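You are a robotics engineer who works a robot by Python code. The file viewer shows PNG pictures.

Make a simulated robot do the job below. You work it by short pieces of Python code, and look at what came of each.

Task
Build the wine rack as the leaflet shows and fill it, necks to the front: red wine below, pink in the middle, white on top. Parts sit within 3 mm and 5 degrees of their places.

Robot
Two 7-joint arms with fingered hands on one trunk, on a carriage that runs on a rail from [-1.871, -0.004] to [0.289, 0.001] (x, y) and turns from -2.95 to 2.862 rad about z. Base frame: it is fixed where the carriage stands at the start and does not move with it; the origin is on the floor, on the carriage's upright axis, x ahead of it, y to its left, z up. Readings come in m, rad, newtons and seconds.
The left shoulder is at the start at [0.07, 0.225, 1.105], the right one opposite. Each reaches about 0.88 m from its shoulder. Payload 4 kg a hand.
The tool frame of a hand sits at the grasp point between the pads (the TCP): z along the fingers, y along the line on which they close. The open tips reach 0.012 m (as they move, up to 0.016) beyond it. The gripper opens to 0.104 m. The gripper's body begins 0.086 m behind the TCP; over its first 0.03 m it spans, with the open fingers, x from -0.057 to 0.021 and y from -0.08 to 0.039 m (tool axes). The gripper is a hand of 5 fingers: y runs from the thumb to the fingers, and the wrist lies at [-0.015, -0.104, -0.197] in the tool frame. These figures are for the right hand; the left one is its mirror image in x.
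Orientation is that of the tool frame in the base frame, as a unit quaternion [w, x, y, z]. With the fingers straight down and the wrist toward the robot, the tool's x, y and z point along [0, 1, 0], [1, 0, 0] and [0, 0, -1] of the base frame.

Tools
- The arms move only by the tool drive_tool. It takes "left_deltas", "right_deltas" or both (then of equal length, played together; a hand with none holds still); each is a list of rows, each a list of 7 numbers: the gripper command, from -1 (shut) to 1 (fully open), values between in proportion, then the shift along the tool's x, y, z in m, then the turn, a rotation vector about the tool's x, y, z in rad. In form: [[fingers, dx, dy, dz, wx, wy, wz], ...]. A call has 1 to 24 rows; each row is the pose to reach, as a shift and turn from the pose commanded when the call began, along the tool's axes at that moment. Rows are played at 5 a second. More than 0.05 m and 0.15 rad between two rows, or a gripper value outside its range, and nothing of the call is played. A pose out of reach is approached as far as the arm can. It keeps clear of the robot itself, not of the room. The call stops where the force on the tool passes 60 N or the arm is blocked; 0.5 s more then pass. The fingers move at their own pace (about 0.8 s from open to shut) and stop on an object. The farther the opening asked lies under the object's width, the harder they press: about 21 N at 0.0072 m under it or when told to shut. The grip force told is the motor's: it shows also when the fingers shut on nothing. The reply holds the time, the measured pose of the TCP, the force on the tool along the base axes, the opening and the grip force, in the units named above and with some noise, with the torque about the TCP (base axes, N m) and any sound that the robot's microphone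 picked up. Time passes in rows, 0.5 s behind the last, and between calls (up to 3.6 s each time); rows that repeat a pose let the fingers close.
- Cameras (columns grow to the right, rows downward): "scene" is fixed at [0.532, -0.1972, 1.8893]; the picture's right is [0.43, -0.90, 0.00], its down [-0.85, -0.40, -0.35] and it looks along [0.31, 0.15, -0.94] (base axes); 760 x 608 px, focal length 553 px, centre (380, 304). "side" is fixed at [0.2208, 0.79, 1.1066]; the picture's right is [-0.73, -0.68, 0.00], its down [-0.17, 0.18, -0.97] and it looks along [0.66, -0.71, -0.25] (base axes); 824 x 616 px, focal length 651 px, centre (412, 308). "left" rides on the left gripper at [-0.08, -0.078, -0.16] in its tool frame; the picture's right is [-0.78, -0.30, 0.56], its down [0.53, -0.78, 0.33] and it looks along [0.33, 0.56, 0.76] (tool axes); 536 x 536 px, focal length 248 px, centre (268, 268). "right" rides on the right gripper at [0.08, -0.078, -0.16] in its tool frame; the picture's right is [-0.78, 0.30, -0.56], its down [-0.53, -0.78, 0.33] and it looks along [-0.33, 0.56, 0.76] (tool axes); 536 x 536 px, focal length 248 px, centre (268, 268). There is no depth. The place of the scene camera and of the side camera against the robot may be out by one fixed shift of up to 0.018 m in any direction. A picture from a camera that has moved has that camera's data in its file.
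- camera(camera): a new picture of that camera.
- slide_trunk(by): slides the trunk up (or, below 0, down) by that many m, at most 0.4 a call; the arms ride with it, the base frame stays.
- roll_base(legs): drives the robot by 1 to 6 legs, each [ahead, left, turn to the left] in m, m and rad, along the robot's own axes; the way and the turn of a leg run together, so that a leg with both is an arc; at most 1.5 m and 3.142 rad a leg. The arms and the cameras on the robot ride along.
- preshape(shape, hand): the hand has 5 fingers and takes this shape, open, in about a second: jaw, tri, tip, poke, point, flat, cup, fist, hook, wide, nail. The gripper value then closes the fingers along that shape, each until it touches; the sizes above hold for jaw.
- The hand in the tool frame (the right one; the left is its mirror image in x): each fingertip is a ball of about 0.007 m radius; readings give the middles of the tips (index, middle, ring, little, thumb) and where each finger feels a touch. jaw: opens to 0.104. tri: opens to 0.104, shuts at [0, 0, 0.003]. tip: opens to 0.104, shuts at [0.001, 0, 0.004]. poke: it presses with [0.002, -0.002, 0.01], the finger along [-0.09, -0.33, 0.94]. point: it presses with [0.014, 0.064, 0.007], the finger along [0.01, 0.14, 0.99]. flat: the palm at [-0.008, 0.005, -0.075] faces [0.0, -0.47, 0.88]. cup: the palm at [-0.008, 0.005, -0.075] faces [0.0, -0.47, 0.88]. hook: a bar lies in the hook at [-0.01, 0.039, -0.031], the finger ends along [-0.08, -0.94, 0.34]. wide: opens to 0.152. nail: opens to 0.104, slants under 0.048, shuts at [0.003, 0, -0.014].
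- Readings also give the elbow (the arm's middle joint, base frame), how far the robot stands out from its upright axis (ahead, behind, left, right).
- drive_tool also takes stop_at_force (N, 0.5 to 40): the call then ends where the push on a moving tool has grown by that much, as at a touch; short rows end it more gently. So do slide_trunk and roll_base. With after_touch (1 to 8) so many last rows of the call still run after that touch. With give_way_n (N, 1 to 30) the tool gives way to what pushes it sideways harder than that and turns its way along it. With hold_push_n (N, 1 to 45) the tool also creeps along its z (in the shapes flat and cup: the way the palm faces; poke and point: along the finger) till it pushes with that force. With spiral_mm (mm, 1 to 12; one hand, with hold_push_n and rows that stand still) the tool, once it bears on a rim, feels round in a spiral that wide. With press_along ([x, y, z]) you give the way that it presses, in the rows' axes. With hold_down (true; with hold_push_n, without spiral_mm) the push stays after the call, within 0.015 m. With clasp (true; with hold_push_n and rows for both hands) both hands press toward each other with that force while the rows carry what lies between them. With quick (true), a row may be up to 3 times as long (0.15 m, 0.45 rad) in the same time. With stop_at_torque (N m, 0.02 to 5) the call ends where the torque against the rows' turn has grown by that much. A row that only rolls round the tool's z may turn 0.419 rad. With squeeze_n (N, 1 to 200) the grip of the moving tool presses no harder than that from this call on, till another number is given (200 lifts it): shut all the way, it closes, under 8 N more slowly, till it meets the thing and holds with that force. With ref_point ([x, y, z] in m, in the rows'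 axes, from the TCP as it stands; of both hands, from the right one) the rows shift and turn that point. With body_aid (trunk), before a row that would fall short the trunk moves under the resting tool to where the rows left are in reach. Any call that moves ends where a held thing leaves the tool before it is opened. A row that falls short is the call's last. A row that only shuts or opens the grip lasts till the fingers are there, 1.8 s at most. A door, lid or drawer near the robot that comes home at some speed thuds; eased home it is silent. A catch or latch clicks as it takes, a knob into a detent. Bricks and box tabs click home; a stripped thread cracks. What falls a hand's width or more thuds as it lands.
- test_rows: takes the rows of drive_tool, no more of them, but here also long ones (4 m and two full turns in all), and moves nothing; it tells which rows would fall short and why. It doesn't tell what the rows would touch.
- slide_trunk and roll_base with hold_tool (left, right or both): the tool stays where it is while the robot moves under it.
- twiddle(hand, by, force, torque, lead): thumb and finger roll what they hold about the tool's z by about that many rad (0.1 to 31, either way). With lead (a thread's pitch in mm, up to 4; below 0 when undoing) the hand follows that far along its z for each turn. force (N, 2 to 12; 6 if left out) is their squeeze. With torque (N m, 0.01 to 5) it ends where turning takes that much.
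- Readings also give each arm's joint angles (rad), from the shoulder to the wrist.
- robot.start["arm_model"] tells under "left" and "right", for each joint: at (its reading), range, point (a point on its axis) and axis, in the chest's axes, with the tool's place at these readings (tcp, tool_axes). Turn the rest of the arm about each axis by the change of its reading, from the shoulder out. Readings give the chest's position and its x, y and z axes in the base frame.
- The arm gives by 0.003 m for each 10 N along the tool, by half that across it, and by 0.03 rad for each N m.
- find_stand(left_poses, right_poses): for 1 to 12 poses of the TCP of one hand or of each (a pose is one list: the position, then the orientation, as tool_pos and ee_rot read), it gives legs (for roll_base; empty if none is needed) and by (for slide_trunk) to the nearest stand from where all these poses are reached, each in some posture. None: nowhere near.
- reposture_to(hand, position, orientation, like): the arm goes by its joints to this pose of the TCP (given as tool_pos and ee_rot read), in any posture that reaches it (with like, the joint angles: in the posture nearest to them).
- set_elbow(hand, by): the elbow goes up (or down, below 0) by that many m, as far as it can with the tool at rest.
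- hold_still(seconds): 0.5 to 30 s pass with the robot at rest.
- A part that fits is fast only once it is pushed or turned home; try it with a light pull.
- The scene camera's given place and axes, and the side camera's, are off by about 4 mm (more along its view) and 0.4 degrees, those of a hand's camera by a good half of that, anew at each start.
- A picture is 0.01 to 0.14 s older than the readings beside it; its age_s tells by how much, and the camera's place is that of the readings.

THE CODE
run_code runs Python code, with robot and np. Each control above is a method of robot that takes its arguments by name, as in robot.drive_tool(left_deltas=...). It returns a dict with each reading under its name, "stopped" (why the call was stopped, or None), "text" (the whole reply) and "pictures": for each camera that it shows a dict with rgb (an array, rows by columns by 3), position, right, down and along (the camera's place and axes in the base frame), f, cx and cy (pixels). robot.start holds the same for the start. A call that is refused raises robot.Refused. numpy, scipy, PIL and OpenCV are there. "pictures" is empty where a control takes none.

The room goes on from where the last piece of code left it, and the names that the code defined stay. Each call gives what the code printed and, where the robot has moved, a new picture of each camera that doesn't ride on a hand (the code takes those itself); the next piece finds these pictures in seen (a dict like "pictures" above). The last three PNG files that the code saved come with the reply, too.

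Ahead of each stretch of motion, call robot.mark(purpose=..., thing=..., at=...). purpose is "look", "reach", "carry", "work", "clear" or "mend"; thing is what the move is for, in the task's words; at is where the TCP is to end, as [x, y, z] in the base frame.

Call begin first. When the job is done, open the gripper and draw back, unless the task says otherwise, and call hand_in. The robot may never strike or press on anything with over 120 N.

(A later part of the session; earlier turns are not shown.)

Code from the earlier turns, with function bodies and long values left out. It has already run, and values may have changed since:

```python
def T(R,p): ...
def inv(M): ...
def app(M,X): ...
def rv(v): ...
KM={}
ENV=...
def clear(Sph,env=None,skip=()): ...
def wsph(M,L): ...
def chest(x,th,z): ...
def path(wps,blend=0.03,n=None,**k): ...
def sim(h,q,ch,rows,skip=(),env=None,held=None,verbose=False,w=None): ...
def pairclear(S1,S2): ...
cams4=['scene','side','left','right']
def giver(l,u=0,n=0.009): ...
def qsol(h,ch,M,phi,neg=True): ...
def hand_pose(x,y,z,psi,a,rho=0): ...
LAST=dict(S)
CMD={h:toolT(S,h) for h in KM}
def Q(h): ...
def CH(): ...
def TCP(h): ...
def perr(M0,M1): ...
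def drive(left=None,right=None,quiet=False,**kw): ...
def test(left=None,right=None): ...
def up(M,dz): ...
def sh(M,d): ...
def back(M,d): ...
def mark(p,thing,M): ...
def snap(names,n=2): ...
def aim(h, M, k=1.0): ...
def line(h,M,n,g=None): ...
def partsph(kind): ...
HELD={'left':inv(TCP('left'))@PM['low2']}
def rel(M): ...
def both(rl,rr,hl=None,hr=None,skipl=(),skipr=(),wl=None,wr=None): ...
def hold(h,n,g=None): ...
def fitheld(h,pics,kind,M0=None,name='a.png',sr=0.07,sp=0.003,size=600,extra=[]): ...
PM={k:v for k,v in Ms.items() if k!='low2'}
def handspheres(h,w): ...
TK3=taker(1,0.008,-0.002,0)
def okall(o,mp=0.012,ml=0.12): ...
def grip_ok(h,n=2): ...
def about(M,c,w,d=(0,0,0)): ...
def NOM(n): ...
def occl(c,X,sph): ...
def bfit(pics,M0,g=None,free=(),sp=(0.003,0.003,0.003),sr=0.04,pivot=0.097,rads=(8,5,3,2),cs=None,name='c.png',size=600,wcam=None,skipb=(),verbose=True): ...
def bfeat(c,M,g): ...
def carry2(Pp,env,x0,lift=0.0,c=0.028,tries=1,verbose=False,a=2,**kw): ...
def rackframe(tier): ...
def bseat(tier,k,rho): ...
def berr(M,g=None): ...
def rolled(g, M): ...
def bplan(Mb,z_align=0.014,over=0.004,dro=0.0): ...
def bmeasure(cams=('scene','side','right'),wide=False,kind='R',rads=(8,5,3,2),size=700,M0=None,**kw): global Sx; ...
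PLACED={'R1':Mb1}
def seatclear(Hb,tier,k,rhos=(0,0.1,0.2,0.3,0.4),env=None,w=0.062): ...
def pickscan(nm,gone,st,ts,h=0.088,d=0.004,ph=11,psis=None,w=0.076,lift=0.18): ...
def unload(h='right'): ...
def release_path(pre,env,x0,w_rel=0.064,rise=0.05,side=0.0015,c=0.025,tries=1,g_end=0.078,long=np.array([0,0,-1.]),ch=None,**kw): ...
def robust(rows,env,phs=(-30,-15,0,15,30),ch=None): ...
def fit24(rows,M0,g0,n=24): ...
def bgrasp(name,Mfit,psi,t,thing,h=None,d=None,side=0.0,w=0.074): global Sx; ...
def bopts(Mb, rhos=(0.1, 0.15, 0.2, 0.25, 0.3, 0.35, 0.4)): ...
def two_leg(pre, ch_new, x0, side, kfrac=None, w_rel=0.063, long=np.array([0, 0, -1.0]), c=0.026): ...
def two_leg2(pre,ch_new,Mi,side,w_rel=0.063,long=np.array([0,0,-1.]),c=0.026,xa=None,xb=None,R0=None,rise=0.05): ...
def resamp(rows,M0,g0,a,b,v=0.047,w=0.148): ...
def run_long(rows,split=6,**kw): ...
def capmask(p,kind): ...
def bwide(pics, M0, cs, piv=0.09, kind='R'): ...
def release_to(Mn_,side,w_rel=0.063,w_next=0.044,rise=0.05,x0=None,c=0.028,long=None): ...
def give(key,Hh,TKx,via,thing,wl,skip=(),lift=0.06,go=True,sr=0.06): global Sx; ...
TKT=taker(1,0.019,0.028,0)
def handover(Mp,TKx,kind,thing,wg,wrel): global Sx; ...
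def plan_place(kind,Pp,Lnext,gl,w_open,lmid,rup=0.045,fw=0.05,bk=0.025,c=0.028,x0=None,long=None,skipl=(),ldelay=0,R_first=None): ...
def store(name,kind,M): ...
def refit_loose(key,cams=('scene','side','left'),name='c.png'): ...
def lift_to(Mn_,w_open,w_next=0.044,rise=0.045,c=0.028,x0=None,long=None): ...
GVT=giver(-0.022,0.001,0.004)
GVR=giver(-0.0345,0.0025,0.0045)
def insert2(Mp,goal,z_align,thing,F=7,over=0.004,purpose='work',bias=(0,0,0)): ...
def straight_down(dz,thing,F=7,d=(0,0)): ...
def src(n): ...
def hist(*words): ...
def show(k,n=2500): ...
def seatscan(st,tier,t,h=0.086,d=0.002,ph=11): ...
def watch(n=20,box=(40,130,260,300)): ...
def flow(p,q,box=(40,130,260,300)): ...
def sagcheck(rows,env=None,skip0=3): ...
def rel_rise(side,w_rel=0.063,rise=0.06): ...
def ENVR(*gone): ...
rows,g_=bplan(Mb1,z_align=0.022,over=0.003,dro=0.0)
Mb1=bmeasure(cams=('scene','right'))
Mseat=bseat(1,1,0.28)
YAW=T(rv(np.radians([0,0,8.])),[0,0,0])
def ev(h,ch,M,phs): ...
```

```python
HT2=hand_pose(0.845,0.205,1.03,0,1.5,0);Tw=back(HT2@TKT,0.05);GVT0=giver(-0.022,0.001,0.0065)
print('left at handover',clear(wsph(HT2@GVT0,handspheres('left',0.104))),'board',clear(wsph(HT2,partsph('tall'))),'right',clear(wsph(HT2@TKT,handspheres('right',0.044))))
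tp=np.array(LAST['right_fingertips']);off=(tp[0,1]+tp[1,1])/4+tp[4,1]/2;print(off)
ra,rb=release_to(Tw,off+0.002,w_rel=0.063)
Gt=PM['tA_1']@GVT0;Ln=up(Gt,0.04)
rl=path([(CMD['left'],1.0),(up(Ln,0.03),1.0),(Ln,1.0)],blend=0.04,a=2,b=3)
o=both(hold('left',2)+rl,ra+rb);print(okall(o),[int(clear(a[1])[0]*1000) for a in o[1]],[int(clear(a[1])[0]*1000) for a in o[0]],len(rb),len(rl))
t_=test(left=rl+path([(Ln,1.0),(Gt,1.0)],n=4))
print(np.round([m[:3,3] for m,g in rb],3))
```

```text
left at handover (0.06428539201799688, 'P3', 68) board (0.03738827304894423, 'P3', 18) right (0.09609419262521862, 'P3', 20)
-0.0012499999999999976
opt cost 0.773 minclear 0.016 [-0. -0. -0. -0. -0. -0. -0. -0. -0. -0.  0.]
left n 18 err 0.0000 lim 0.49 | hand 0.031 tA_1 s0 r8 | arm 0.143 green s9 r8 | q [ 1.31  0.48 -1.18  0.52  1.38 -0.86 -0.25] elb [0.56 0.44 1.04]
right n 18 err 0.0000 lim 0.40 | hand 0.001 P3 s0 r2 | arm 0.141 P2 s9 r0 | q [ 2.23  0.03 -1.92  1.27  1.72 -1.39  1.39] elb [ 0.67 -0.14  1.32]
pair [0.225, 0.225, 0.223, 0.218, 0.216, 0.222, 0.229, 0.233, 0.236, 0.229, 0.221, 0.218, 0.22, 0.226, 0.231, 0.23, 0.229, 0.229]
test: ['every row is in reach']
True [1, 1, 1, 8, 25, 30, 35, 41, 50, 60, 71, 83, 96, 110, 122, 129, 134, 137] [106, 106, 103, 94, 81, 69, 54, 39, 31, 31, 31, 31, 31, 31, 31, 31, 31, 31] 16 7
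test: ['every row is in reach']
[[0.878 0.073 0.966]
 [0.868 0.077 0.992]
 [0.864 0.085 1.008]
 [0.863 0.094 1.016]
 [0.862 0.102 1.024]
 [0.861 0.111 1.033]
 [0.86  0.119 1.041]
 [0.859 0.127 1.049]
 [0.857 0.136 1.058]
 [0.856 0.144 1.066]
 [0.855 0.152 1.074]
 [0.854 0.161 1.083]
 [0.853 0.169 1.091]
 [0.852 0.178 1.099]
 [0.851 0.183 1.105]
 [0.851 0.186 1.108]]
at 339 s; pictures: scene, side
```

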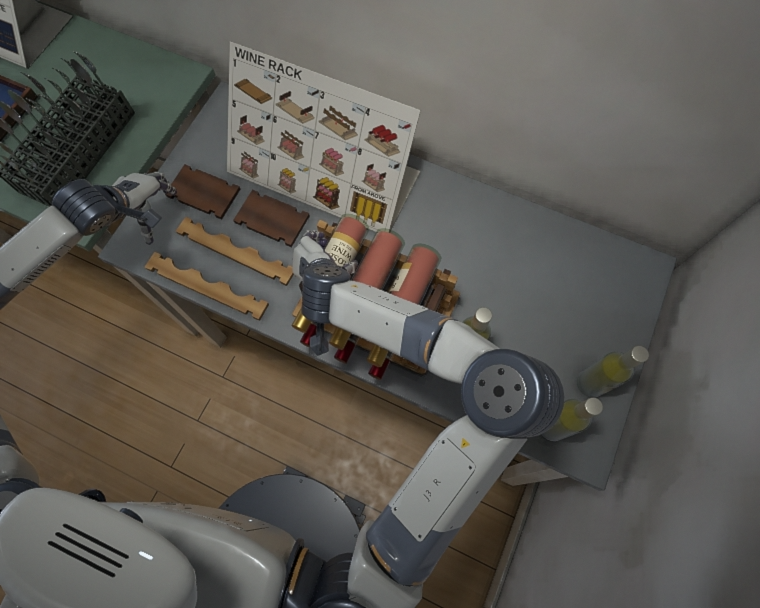

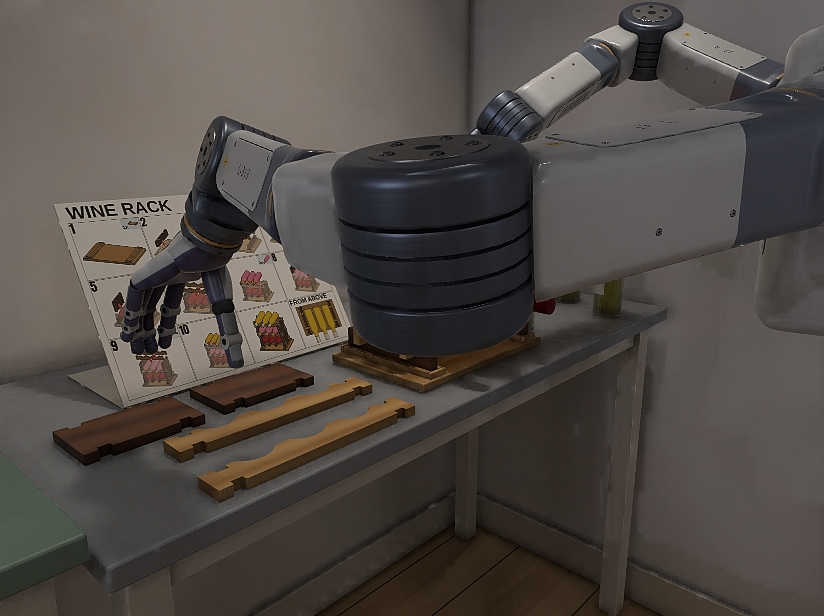

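```python
ra,rb=release_to(Tw,off+0.0025,w_rel=0.063)
mark('clear','third pink wine bottle',ra[-1][0]);r=drive(right=ra);HELD.pop('right',None)
assert LAST['right_opening']>0.06
rl=path([(CMD['left'],1.0),(up(Ln,0.03),1.0),(Ln,1.0)],blend=0.04,n=len(rb)-2,a=3,b=3)
mark('reach','first tall board of the top tier',Gt);r=drive(left=rl,right=rb)
Mn=refit_loose('tA_1')
Sx=snap(['scene','side','right'])
for kk,n in((-1,'P2'),(0,'P1'),(1,'P3')):
    Mq,_=bfit([Sx['scene'],Sx['right']],PLACED[n],sp=(0.003,0.003,0.002),sr=0.01,skipb=(n,),rads=(4,3,2),name='e.png');berr(Mq,bseat(1,kk,0.26))
```

```text
opt cost 0.773 minclear 0.016 [-0. -0. -0. -0. -0. -0. -0. -0. -0. -0.  0.]
t 339.4 stopped: None | base [0.2813, 0.0008, 0.227] z 1.1128
  * right_touch : [None, None, None, None, [0.0019, -0.0419, 0.0037]]
  * right joints allow a turn about the tool's z of : [2.618, -3.142]
  right [0.8817, 0.0735, 0.9502] err [-0.9  1.  -1.8 -9.  -2.5  1.1] F [-2.9, 2.4, 1.3] Tq [-0.08, -0.03, -0.09] open 0.0617 grip 0.0 
     q [ 2.09  0.45 -2.17  1.89  1.13 -0.71  0.02] elb [0.699, -0.2734, 1.2591] sw 33
t 343.0 stopped: None | base [0.2814, 0.0008, 0.227] z 1.1125
  * left joints allow a turn about the tool's z of : [0.175, -1.222]
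  * right joints allow a turn about the tool's z of : [0.698, -2.269]
  left [0.9739, 0.5111, 0.8128] err [-2.3  0.9  1.2 11.3  5.8  8.3] F [-0.3, 1.3, 0.2] Tq [0.03, 0.0, -0.01] open 0.0967 grip 0.0 
     q [ 1.29  0.49 -1.16  0.58  1.32 -0.88 -0.2 ] elb [0.5594, 0.4428, 1.0365] sw -19
  right [0.8513, 0.1855, 1.1049] err [ 0.8 -0.5 -2.9 -8.3 -0.1  4.5] F [-0.1, -0.1, -0.3] Tq [0.01, 0.02, -0.01] open 0.0442 grip 0.2 
     q [ 2.23  0.04 -1.92  1.28  1.72 -1.39  1.39] elb [0.6656, -0.1339, 1.3162] sw 37
fit: [(247, 0.13), (935, 0.16), (469, 0.12)]
  obj 0 tall moved [-0.4 -0.1  0.1  1.3 -0.  -0.7] sd [0.1 0.1 0.2 2.4 2.8 1.8]
  pic shifts [[-0.3, -0.5, 0.4, 0.0, 0.0, -0.1], [-0.4, -0.0, 0.4, 0.0, -0.0, 0.0], [-0.9, 0.6, 1.7, 1.2, 3.8, 3.2]]
tA_1 moved [ 0.1 -0.4  0.1  0.   0.1 -0. ]
bottle moved [-1.   0.4  0.1] [-0.3 -0. ] sd [1.5 0.9 0.3 7.9 9.2] {} n [57, 93]
  vs seat: at rear rail [0.7 1.1 0.3] at front rail [0.7 0.4 0.3]
bottle moved [0.3 0.4 0. ] [-0.2 -0. ] sd [1.4 0.7 0.3 7.4 9.2] {} n [60, 101]
  vs seat: at rear rail [ 0.3 -1.  -0.6] at front rail [ 0.3 -1.4 -0.5]
bottle moved [ 0.   1.  -0.1] [-0.4 -0.1] sd [1.6 0.7 0.3 6.7 9.2] {} n [52, 112]
  vs seat: at rear rail [ 0.1 -0.5  0. ] at front rail [ 0.1 -1.2  0.3]
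at 345 s; pictures: scene, side, c.png, e.png
```

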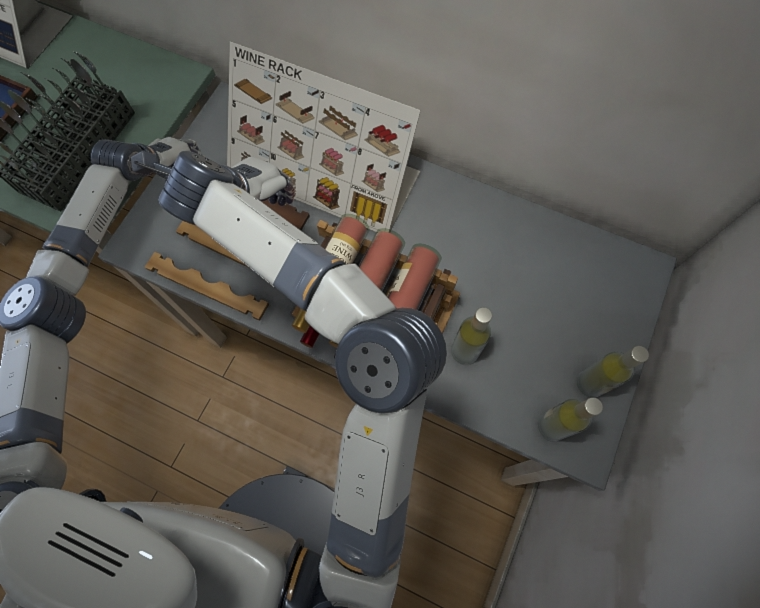

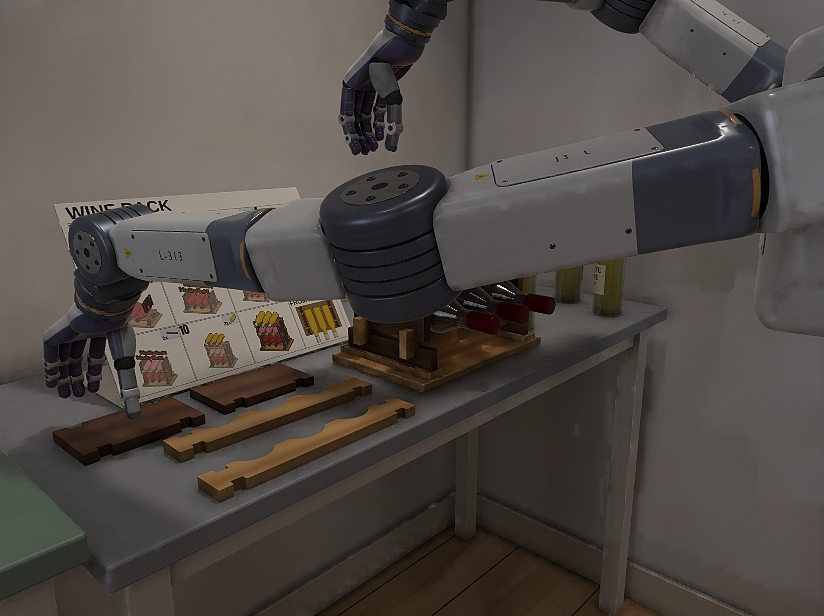

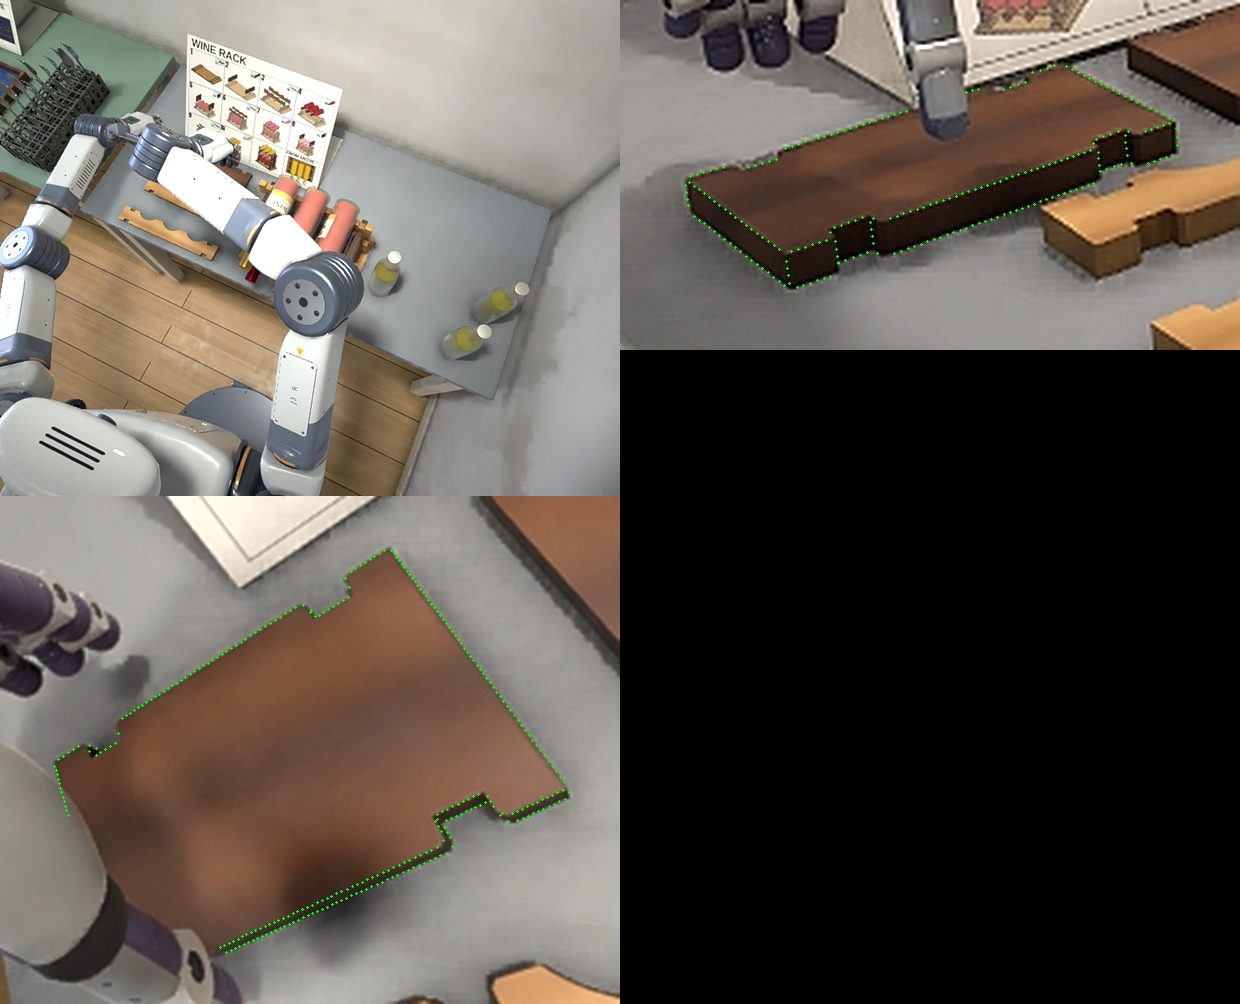

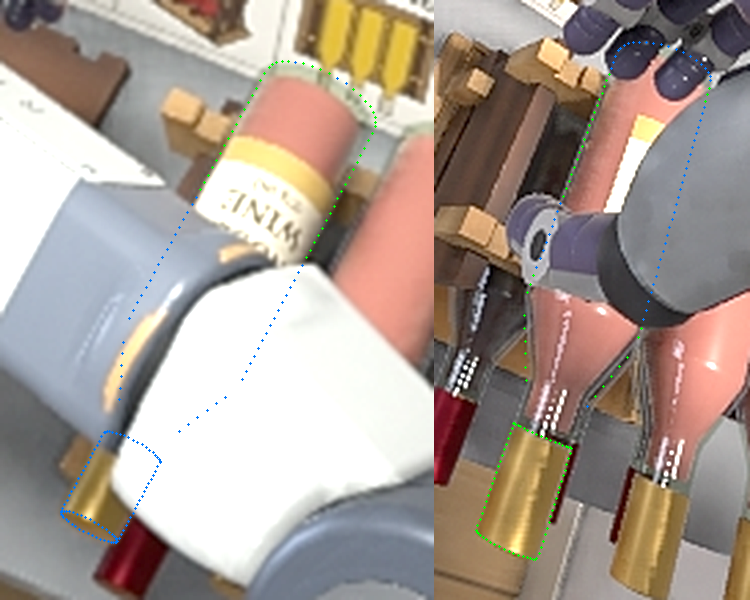

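```python
PLACED['P3']=Mq;ENV['P3']=('bottle',Mq,None)
tp=np.array(LAST['left_fingertips']);print(np.round(tp,4).tolist())
Gt=Mn@GVT0;Gc=aim('left',sh(Gt,np.array([0.0003,0,-0.0005])),0.7)
pr=app(inv(Mn)@Gt,tp);print('tips in board frame',np.round(pr*1000,1).tolist())
rl=line('left',Gc,4)+[(Gc,-1.0)]*5
o=sim('left',Q('left'),CH(),rl,skip=('tA_1','table'),w=0.104)
mark('reach','first tall board of the top tier',Gt)
r=drive(left=rl,stop_at_force=8);print(grip_ok('left'),np.round(perr(Gt,TCP('left')),1))
Mn=refit_loose('tA_1',cams=('side','left'))
```

```text
[[-0.0058, 0.0579, 0.0034], [0.0108, 0.0588, 0.0037], [0.0283, 0.0595, 0.0017], [0.0434, 0.0542, -0.0176], [0.0002, -0.0591, 0.002]]
tips in board frame [[-16.2, 58.9, 3.1], [-32.8, 59.8, 2.8], [-50.3, 60.5, 4.8], [-65.4, 55.2, 24.1], [-22.2, -58.1, 4.5]]
left n 9 err 0.0000 lim 0.33 | hand 0.023 r2_1 s40 r2 | arm 0.131 green s9 r3 | q [ 1.26  0.39 -1.11  0.36  1.39 -0.81 -0.39] elb [0.58 0.42 1.02]
t 348.9 stopped: None | base [0.2814, 0.0008, 0.227] z 1.1125
  * left_mean force : [0.04, -0.05, 0.01]
  * left_touch : [[-0.0056, 0.0468, -0.0012], [0.011, 0.0466, 0.0039], None, None, [-0.0003, -0.0427, 0.0007]]
  * right_mean force : [0.24, -0.13, -0.14]
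  * left joints allow a turn about the tool's z of : [0.0, -1.047]
  left [0.9761, 0.5106, 0.7729] err [-1.7  1.2  2.6  8.   5.5  6.3] F [0.4, 0.6, 1.0] Tq [-0.01, 0.07, -0.02] open 0.0866 grip 20.5 
     q [ 1.25  0.42 -1.11  0.42  1.36 -0.82 -0.34] elb [0.5712, 0.4234, 1.0182] sw -22
True [0.2 0.5 1.2 0.1 1.4 0.5]
fit: [(894, 0.2), (464, 0.18)]
  obj 0 tall moved [ -1.4   0.3   2.3  -4.  -26.6   0.4] sd [0.2 0.1 0.2 2.9 3.4 2.1]
  pic shifts [[0.2, -0.5, -0.0, -0.1, -0.1, -0.1], [-0.6, 0.7, 1.2, -1.2, 4.9, 2.0]]
tA_1 moved [-0.3 -1.4  2.3  1.5 -0.3  0. ]
at 349 s; pictures: scene, side, c.png
```

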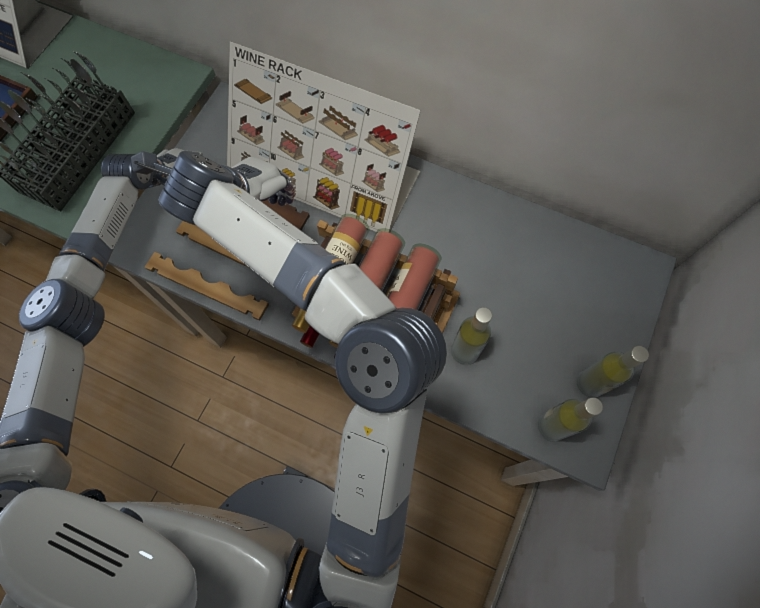

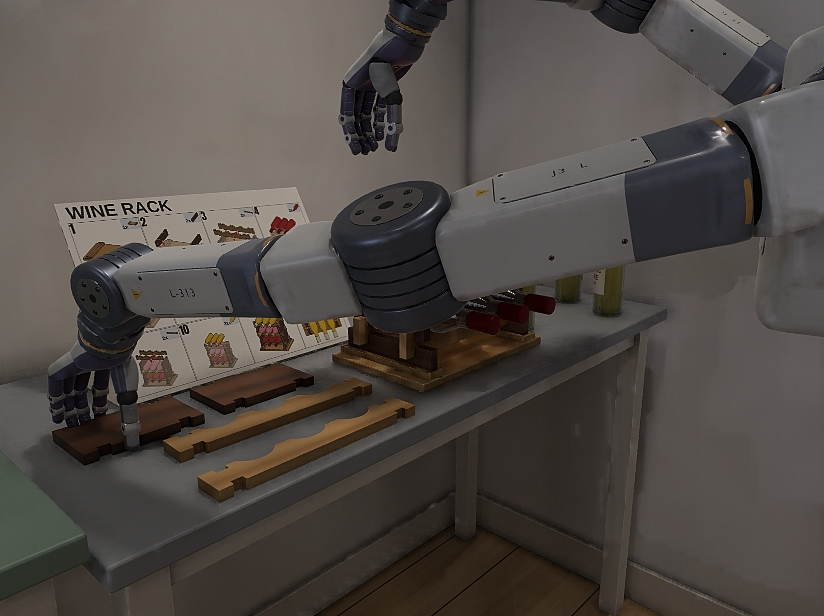

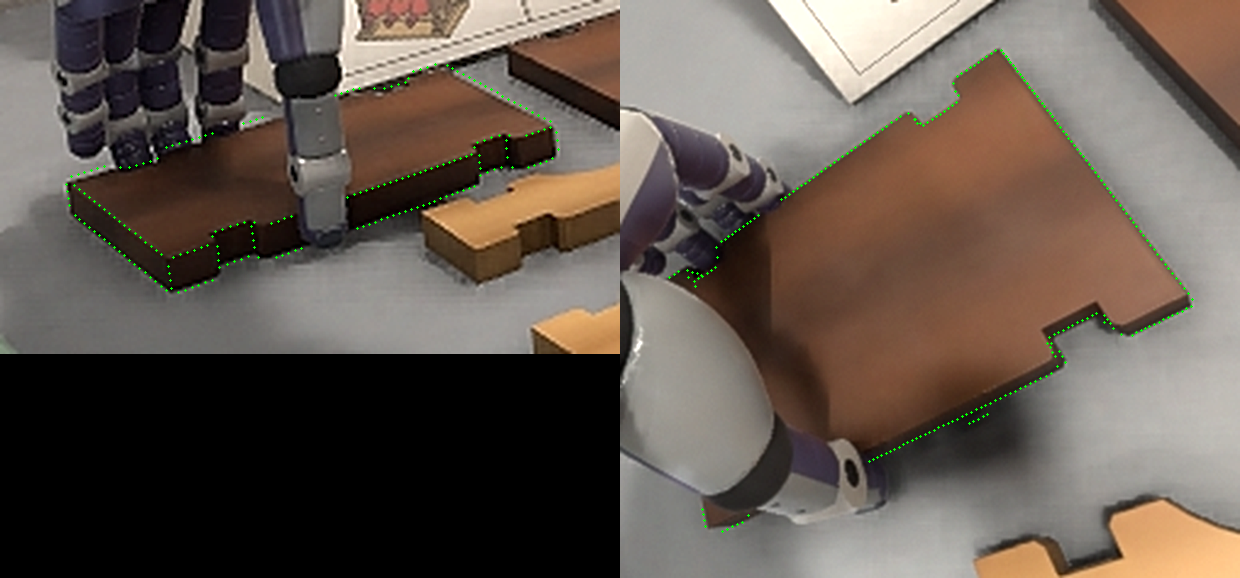

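```python
Mp=give('tA_1',HT2,TKT,[0.88,0.40,0.94,0.45],'first tall board of the top tier',0.09)
print(rel(inv(HT2)@Mp))
```

```text
left n 15 err 0.0000 lim 0.38 | hand 0.028 tB_1 s87 r0 | arm 0.133 green s9 r0 | q [ 0.31  0.43 -0.57  2.08 -1.27 -0.49  1.56] elb [0.38 0.39 0.82]
right n 15 err 0.0000 lim 0.44 | hand 0.137 P3 s20 r0 | arm 0.265 P2 s1 r0 | q [ 2.23  0.04 -1.92  1.27  1.73 -1.39  1.39] elb [ 0.67 -0.14  1.32]
pair [0.245, 0.234, 0.216, 0.194, 0.177, 0.164, 0.159, 0.158, 0.132, 0.101, 0.073, 0.052, 0.038, 0.032, 0.024]
test: ['every row is in reach']
[0.384 0.367 0.34  0.308 0.275 0.238 0.2   0.164 0.13  0.099 0.07  0.049 0.036 0.031 0.029]
env [0.028 0.034 0.052 0.067 0.082 0.098 0.113 0.128 0.125 0.097 0.07  0.047 0.036 0.04  0.038]
t 352.5 stopped: None | base [0.2814, 0.0007, 0.227] z 1.1139
  * left_touch : [[-0.0057, 0.0472, 0.0003], [0.0104, 0.0464, 0.0045], None, None, [0.0002, -0.0427, 0.0006]]
  * left joints allow a turn about the tool's z of : [2.269, -1.047]
  left [0.8402, 0.2251, 1.0322] err [ 0.4 -2.  -1.4  9.7 10.3  4.3] F [-0.3, 0.0, -1.7] Tq [0.06, 0.05, 0.01] open 0.0864 grip 20.8 
     q [ 0.34  0.47 -0.62  2.08 -1.25 -0.54  1.56] elb [0.3856, 0.4026, 0.8255] sw -53
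multi [ 1.4 -1.3  3.5 18.6 19.4  6. ] [0.86 0.78 0.77 0.75 0.74 0.71 0.56 0.54 0.42]
fit: [(0, None), (63, 0.13), (189, 0.1), (71, 0.14)]
  moved [ 1.2 -0.3 -0.5  1.4  1.3  3.8] sd [0.7 0.7 0.7 2.9 3.9 3.4]
  change in part frame [ 1.5  2.8 -2.4 -1.2  0.6 -1.1]
[ 3.5  1.1 -3.  -1.8  0.9 -1.6]
at 352 s; pictures: scene, side, c.png
```

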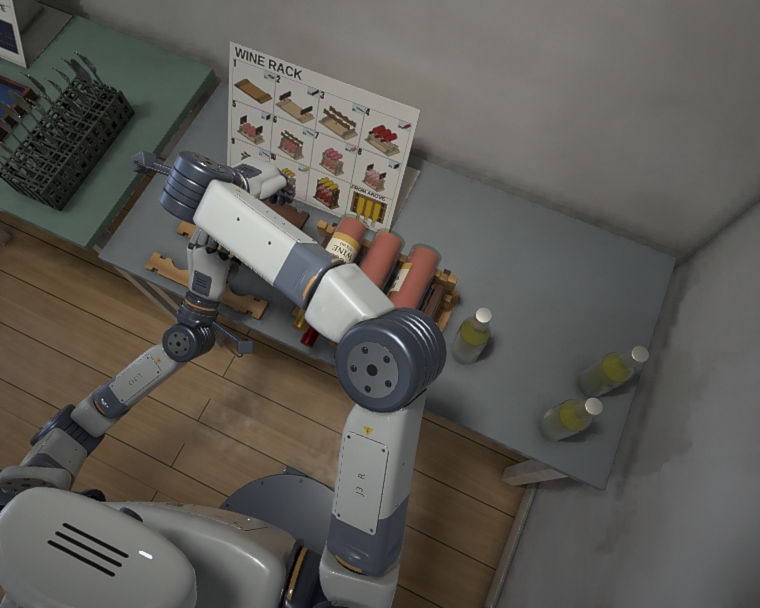

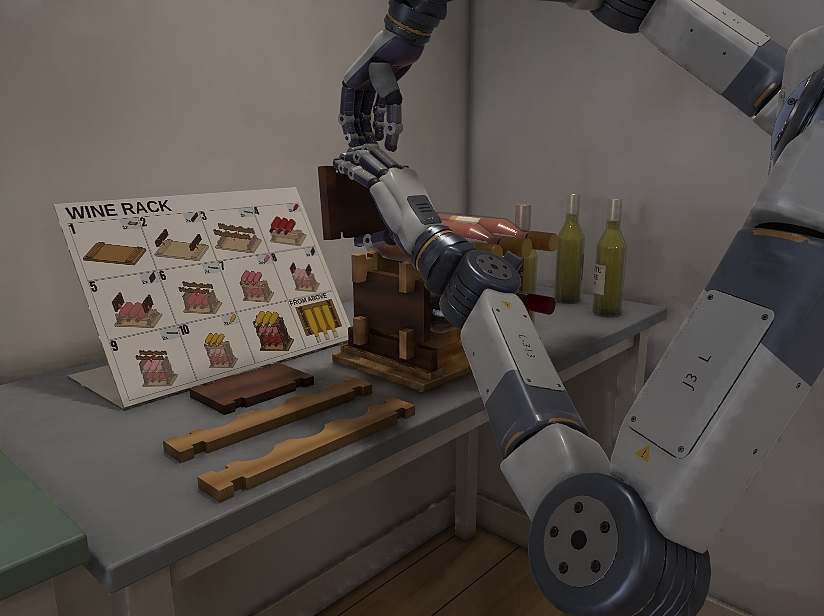

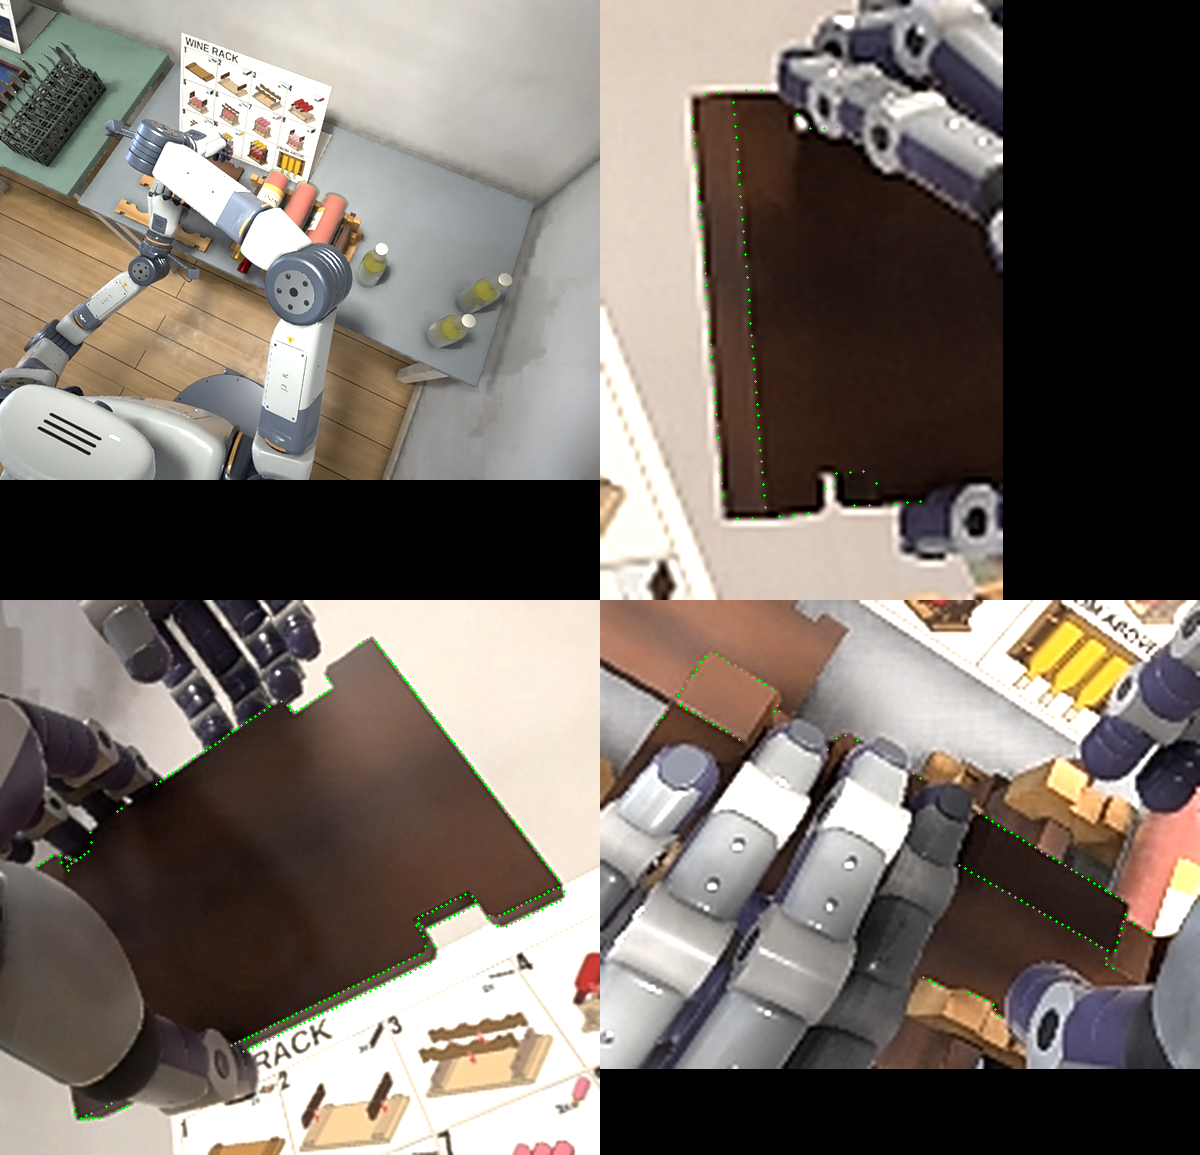

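```python
Tm=Mp@TKT
g_=[pairclear(wsph(Tm,handspheres('right',0.012)),wsph(TCP('left'),handspheres('left',w))) for w in (0.09,0.104)];print(g_)
assert min(g_)>0.004
Mp=handover(Mp,TKT,'tall','first tall board of the top tier',0.09,0.104)
```

```text
[np.float64(0.017292217692178452), np.float64(0.016942950568381666)]
hand gap 0.016 corr [ -4.7   5.2  -2.9 -37.7 -31.3  -6.7]
t 356.2 stopped: None | base [0.2814, 0.0008, 0.227] z 1.1128
  * left_mean force : [0.92, -0.01, -1.63]
  * left_touch : [[-0.006, 0.0461, -0.0002], [0.0109, 0.0452, 0.0039], None, None, [-0.0009, -0.044, 0.0011]]
  * right_mean force : [-1.04, -0.13, 0.57]
  * right_touch : [[0.0004, 0.0026, 0.0039], [-0.01, 0.002, 0.0027], [-0.0268, -0.0001, 0.0013], [-0.0426, -0.0011, -0.0123], [0.0, -0.0112, 0.0035]]
  * right joints allow a turn about the tool's z of : [1.047, -2.443]
  right [0.8506, 0.1813, 1.0574] err [ 0.2 -0.8 -2.8 -9.2 -5.8  8.4] F [-1.4, 1.5, 0.9] Tq [0.02, 0.02, 0.13] open 0.0049 grip 20.9 
     q [ 2.17  0.08 -1.95  1.38  1.68 -1.3   1.46] elb [0.6806, -0.1485, 1.3018] sw 36
  left 0.0859 20.6 [1.3, -0.3, -2.1]
released: left 0.0971 right 0.0033 21.4 [[0.0017, 0.0063, 0.0052], [-0.0095, 0.0034, 0.0043], [-0.0255, -0.0006, 0.0], None, [-0.002, -0.01, 0.0025]]
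multi [  -4.6    0.9   -0.1 -131.3   26.5   -1.6] [0.66 0.48 0.47 0.46 0.44 0.37 0.35 0.3  0.23]
fit: [(0, None), (60, 0.17), (192, 0.15), (51, 0.11)]
  moved [ 0.7  0.4 -1.1 -2.5 -0.4 29. ] sd [0.7 0.7 0.7 2.8 3.8 3.6]
  change in part frame [ 2.9 -3.9  3.9 -0.7  0.8  7.9]
in hand [-1.7  2.8 -0.5 -1.3  7.  -5.7]
at 362 s; pictures: scene, side, c.png
```

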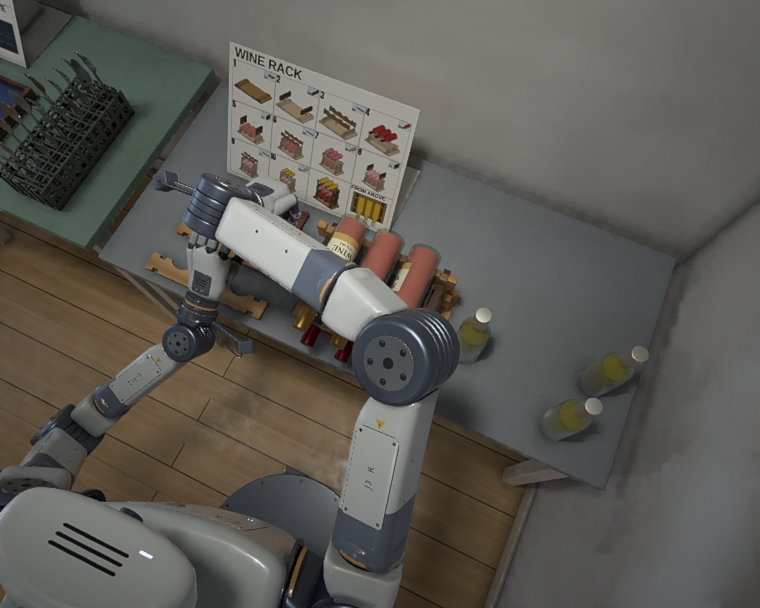

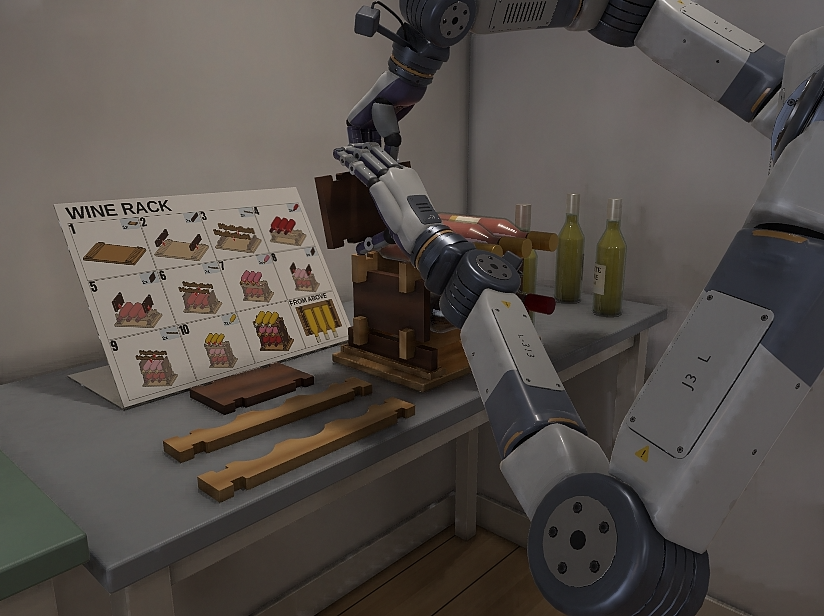

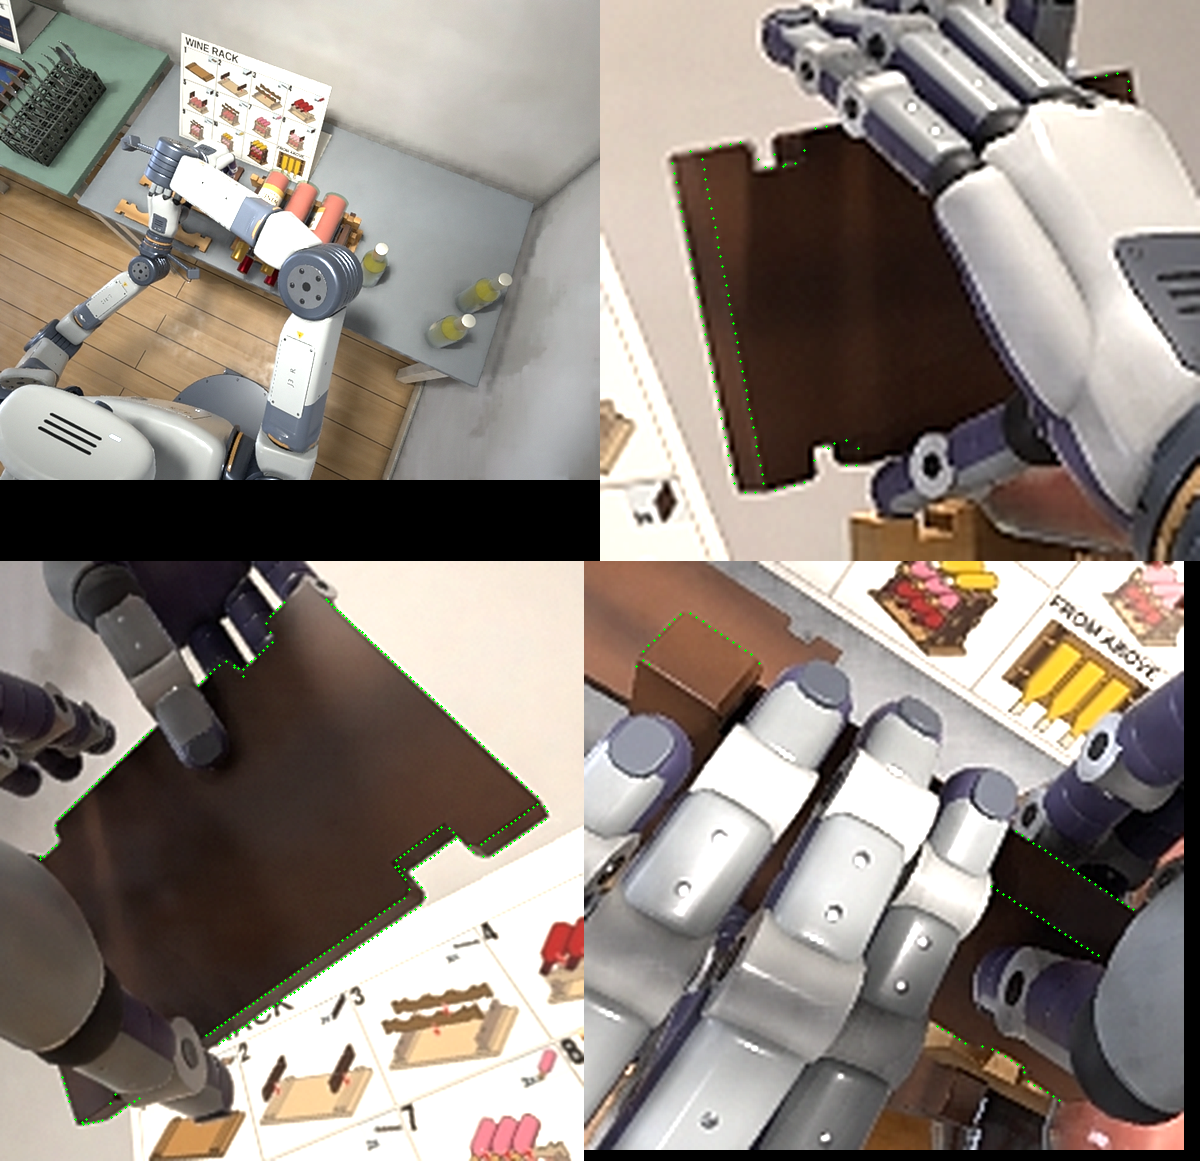

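```python
print(LAST.get('left_touch'),LAST['left_ft_force'],LAST['right_ft_force'])
Mo=Mp
Sx=snap(cams4,n=1);Mp=fitheld('right',list(Sx.values()),'tall',M0=Mo,name='c.png',sr=(0.03,0.04,0.05));print('in hand',rel(inv(TKT)@inv(HELD['right'])))
print(pairclear(wsph(Mp,partsph('tall')),wsph(TCP('left'),handspheres('left',0.104))))
```

```text
None [0.2, -0.1, -0.1] [-0.1, 0.8, 0.7]
multi [ -1.2  -1.1   0.7 -23.5  20.2 -73.1] [0.74 0.73 0.69 0.66 0.65 0.61 0.55 0.47 0.42]
fit: [(0, None), (61, 0.09), (206, 0.18), (60, 0.17)]
  moved [ 1.2  0.1 -0.4  3.1  6.9 24.6] sd [0.7 0.7 0.7 2.7 3.5 3.3]
  change in part frame [ 1.3 -0.1 -0.8 -1.7 -2.7  1. ]
in hand [-0.7  2.  -0.3 -2.9  8.  -8.5]
-0.0006139115543500346
at 364 s; pictures: c.png
```

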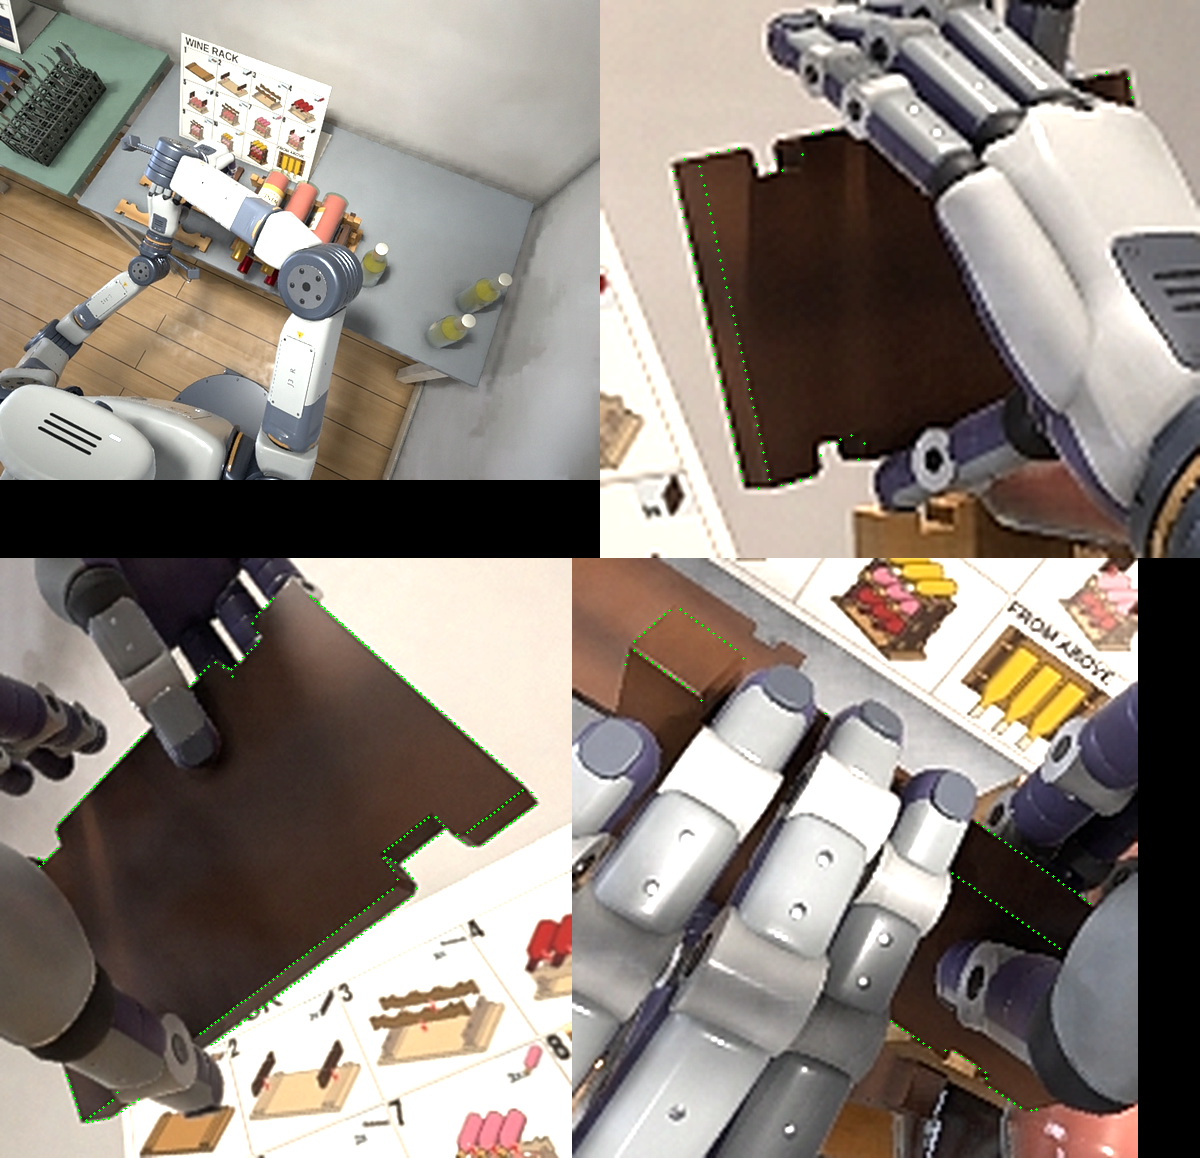

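```python
C0=CMD['right'];N=Mp[:3,2];C1=about(C0,TCP('right')[:3,3],N*np.radians(-6.5),(0,0,0.0))
print(pairclear(wsph(C1@inv(C0)@Mp,partsph('tall')),wsph(TCP('left'),handspheres('left',0.104))),pairclear(wsph(C1,handspheres('right',0.012)),wsph(TCP('left'),handspheres('left',0.104))))
mark('mend','first tall board of the top tier',C1)
r=drive(right=path([(C0,-1),(C1,-1)],n=3,a=1,b=1),squeeze_n=12);print(r['right_fingertips'],r.get('left_touch'))
Sx=snap(cams4,n=1);Mp=fitheld('right',list(Sx.values()),'tall',name='c.png',sr=(0.03,0.04,0.05));print('in hand',rel(inv(TKT)@inv(HELD['right'])))
print(pairclear(wsph(Mp,partsph('tall')),wsph(TCP('left'),handspheres('left',0.104))))
```

```text
0.0039918697984604005 0.017880023544509425
t 365.3 stopped: None | base [0.2814, 0.0008, 0.227] z 1.1128
  * right_touch : [[0.0071, 0.0042, 0.0053], [-0.0103, 0.0025, 0.0048], [-0.028, 0.0008, 0.0009], [-0.0423, -0.0008, -0.0112], [-0.0014, -0.0117, 0.0034]]
  * right joints allow a turn about the tool's z of : [1.222, -2.618]
  right [0.8506, 0.181, 1.0569] err [ 0.2 -0.7 -3.3 -8.1 -3.8  3.4] F [0.2, 0.4, -0.4] Tq [-0.02, -0.01, 0.0] open 0.0046 grip 12.4 
     q [ 2.17  0.15 -1.94  1.47  1.63 -1.21  1.57] elb [0.6842, -0.1705, 1.2963] sw 34
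[[0.0071, 0.0074, 0.005], [-0.0106, 0.0088, 0.0045], [-0.0281, 0.0054, 0.0009], [-0.0414, 0.0039, -0.0122], [-0.0012, -0.0156, 0.0029]] None
multi [ -2.8  -0.    0.6  -6.9 -70.2  59.6] [0.76 0.71 0.7  0.64 0.57 0.56 0.54 0.47 0.4 ]
fit: [(0, None), (64, 0.13), (194, 0.1), (52, 0.13)]
  moved [ 1.5  0.5 -0.1  5.9 -0.3  9.6] sd [0.7 0.7 0.7 2.9 4.2 3.6]
  change in part frame [0.  0.2 0.5 4.1 3.9 0.1]
in hand [-0.9  3.1  0.   0.9  8.2 -4.3]
0.003991190420576031
at 365 s; pictures: scene, side, c.png
```

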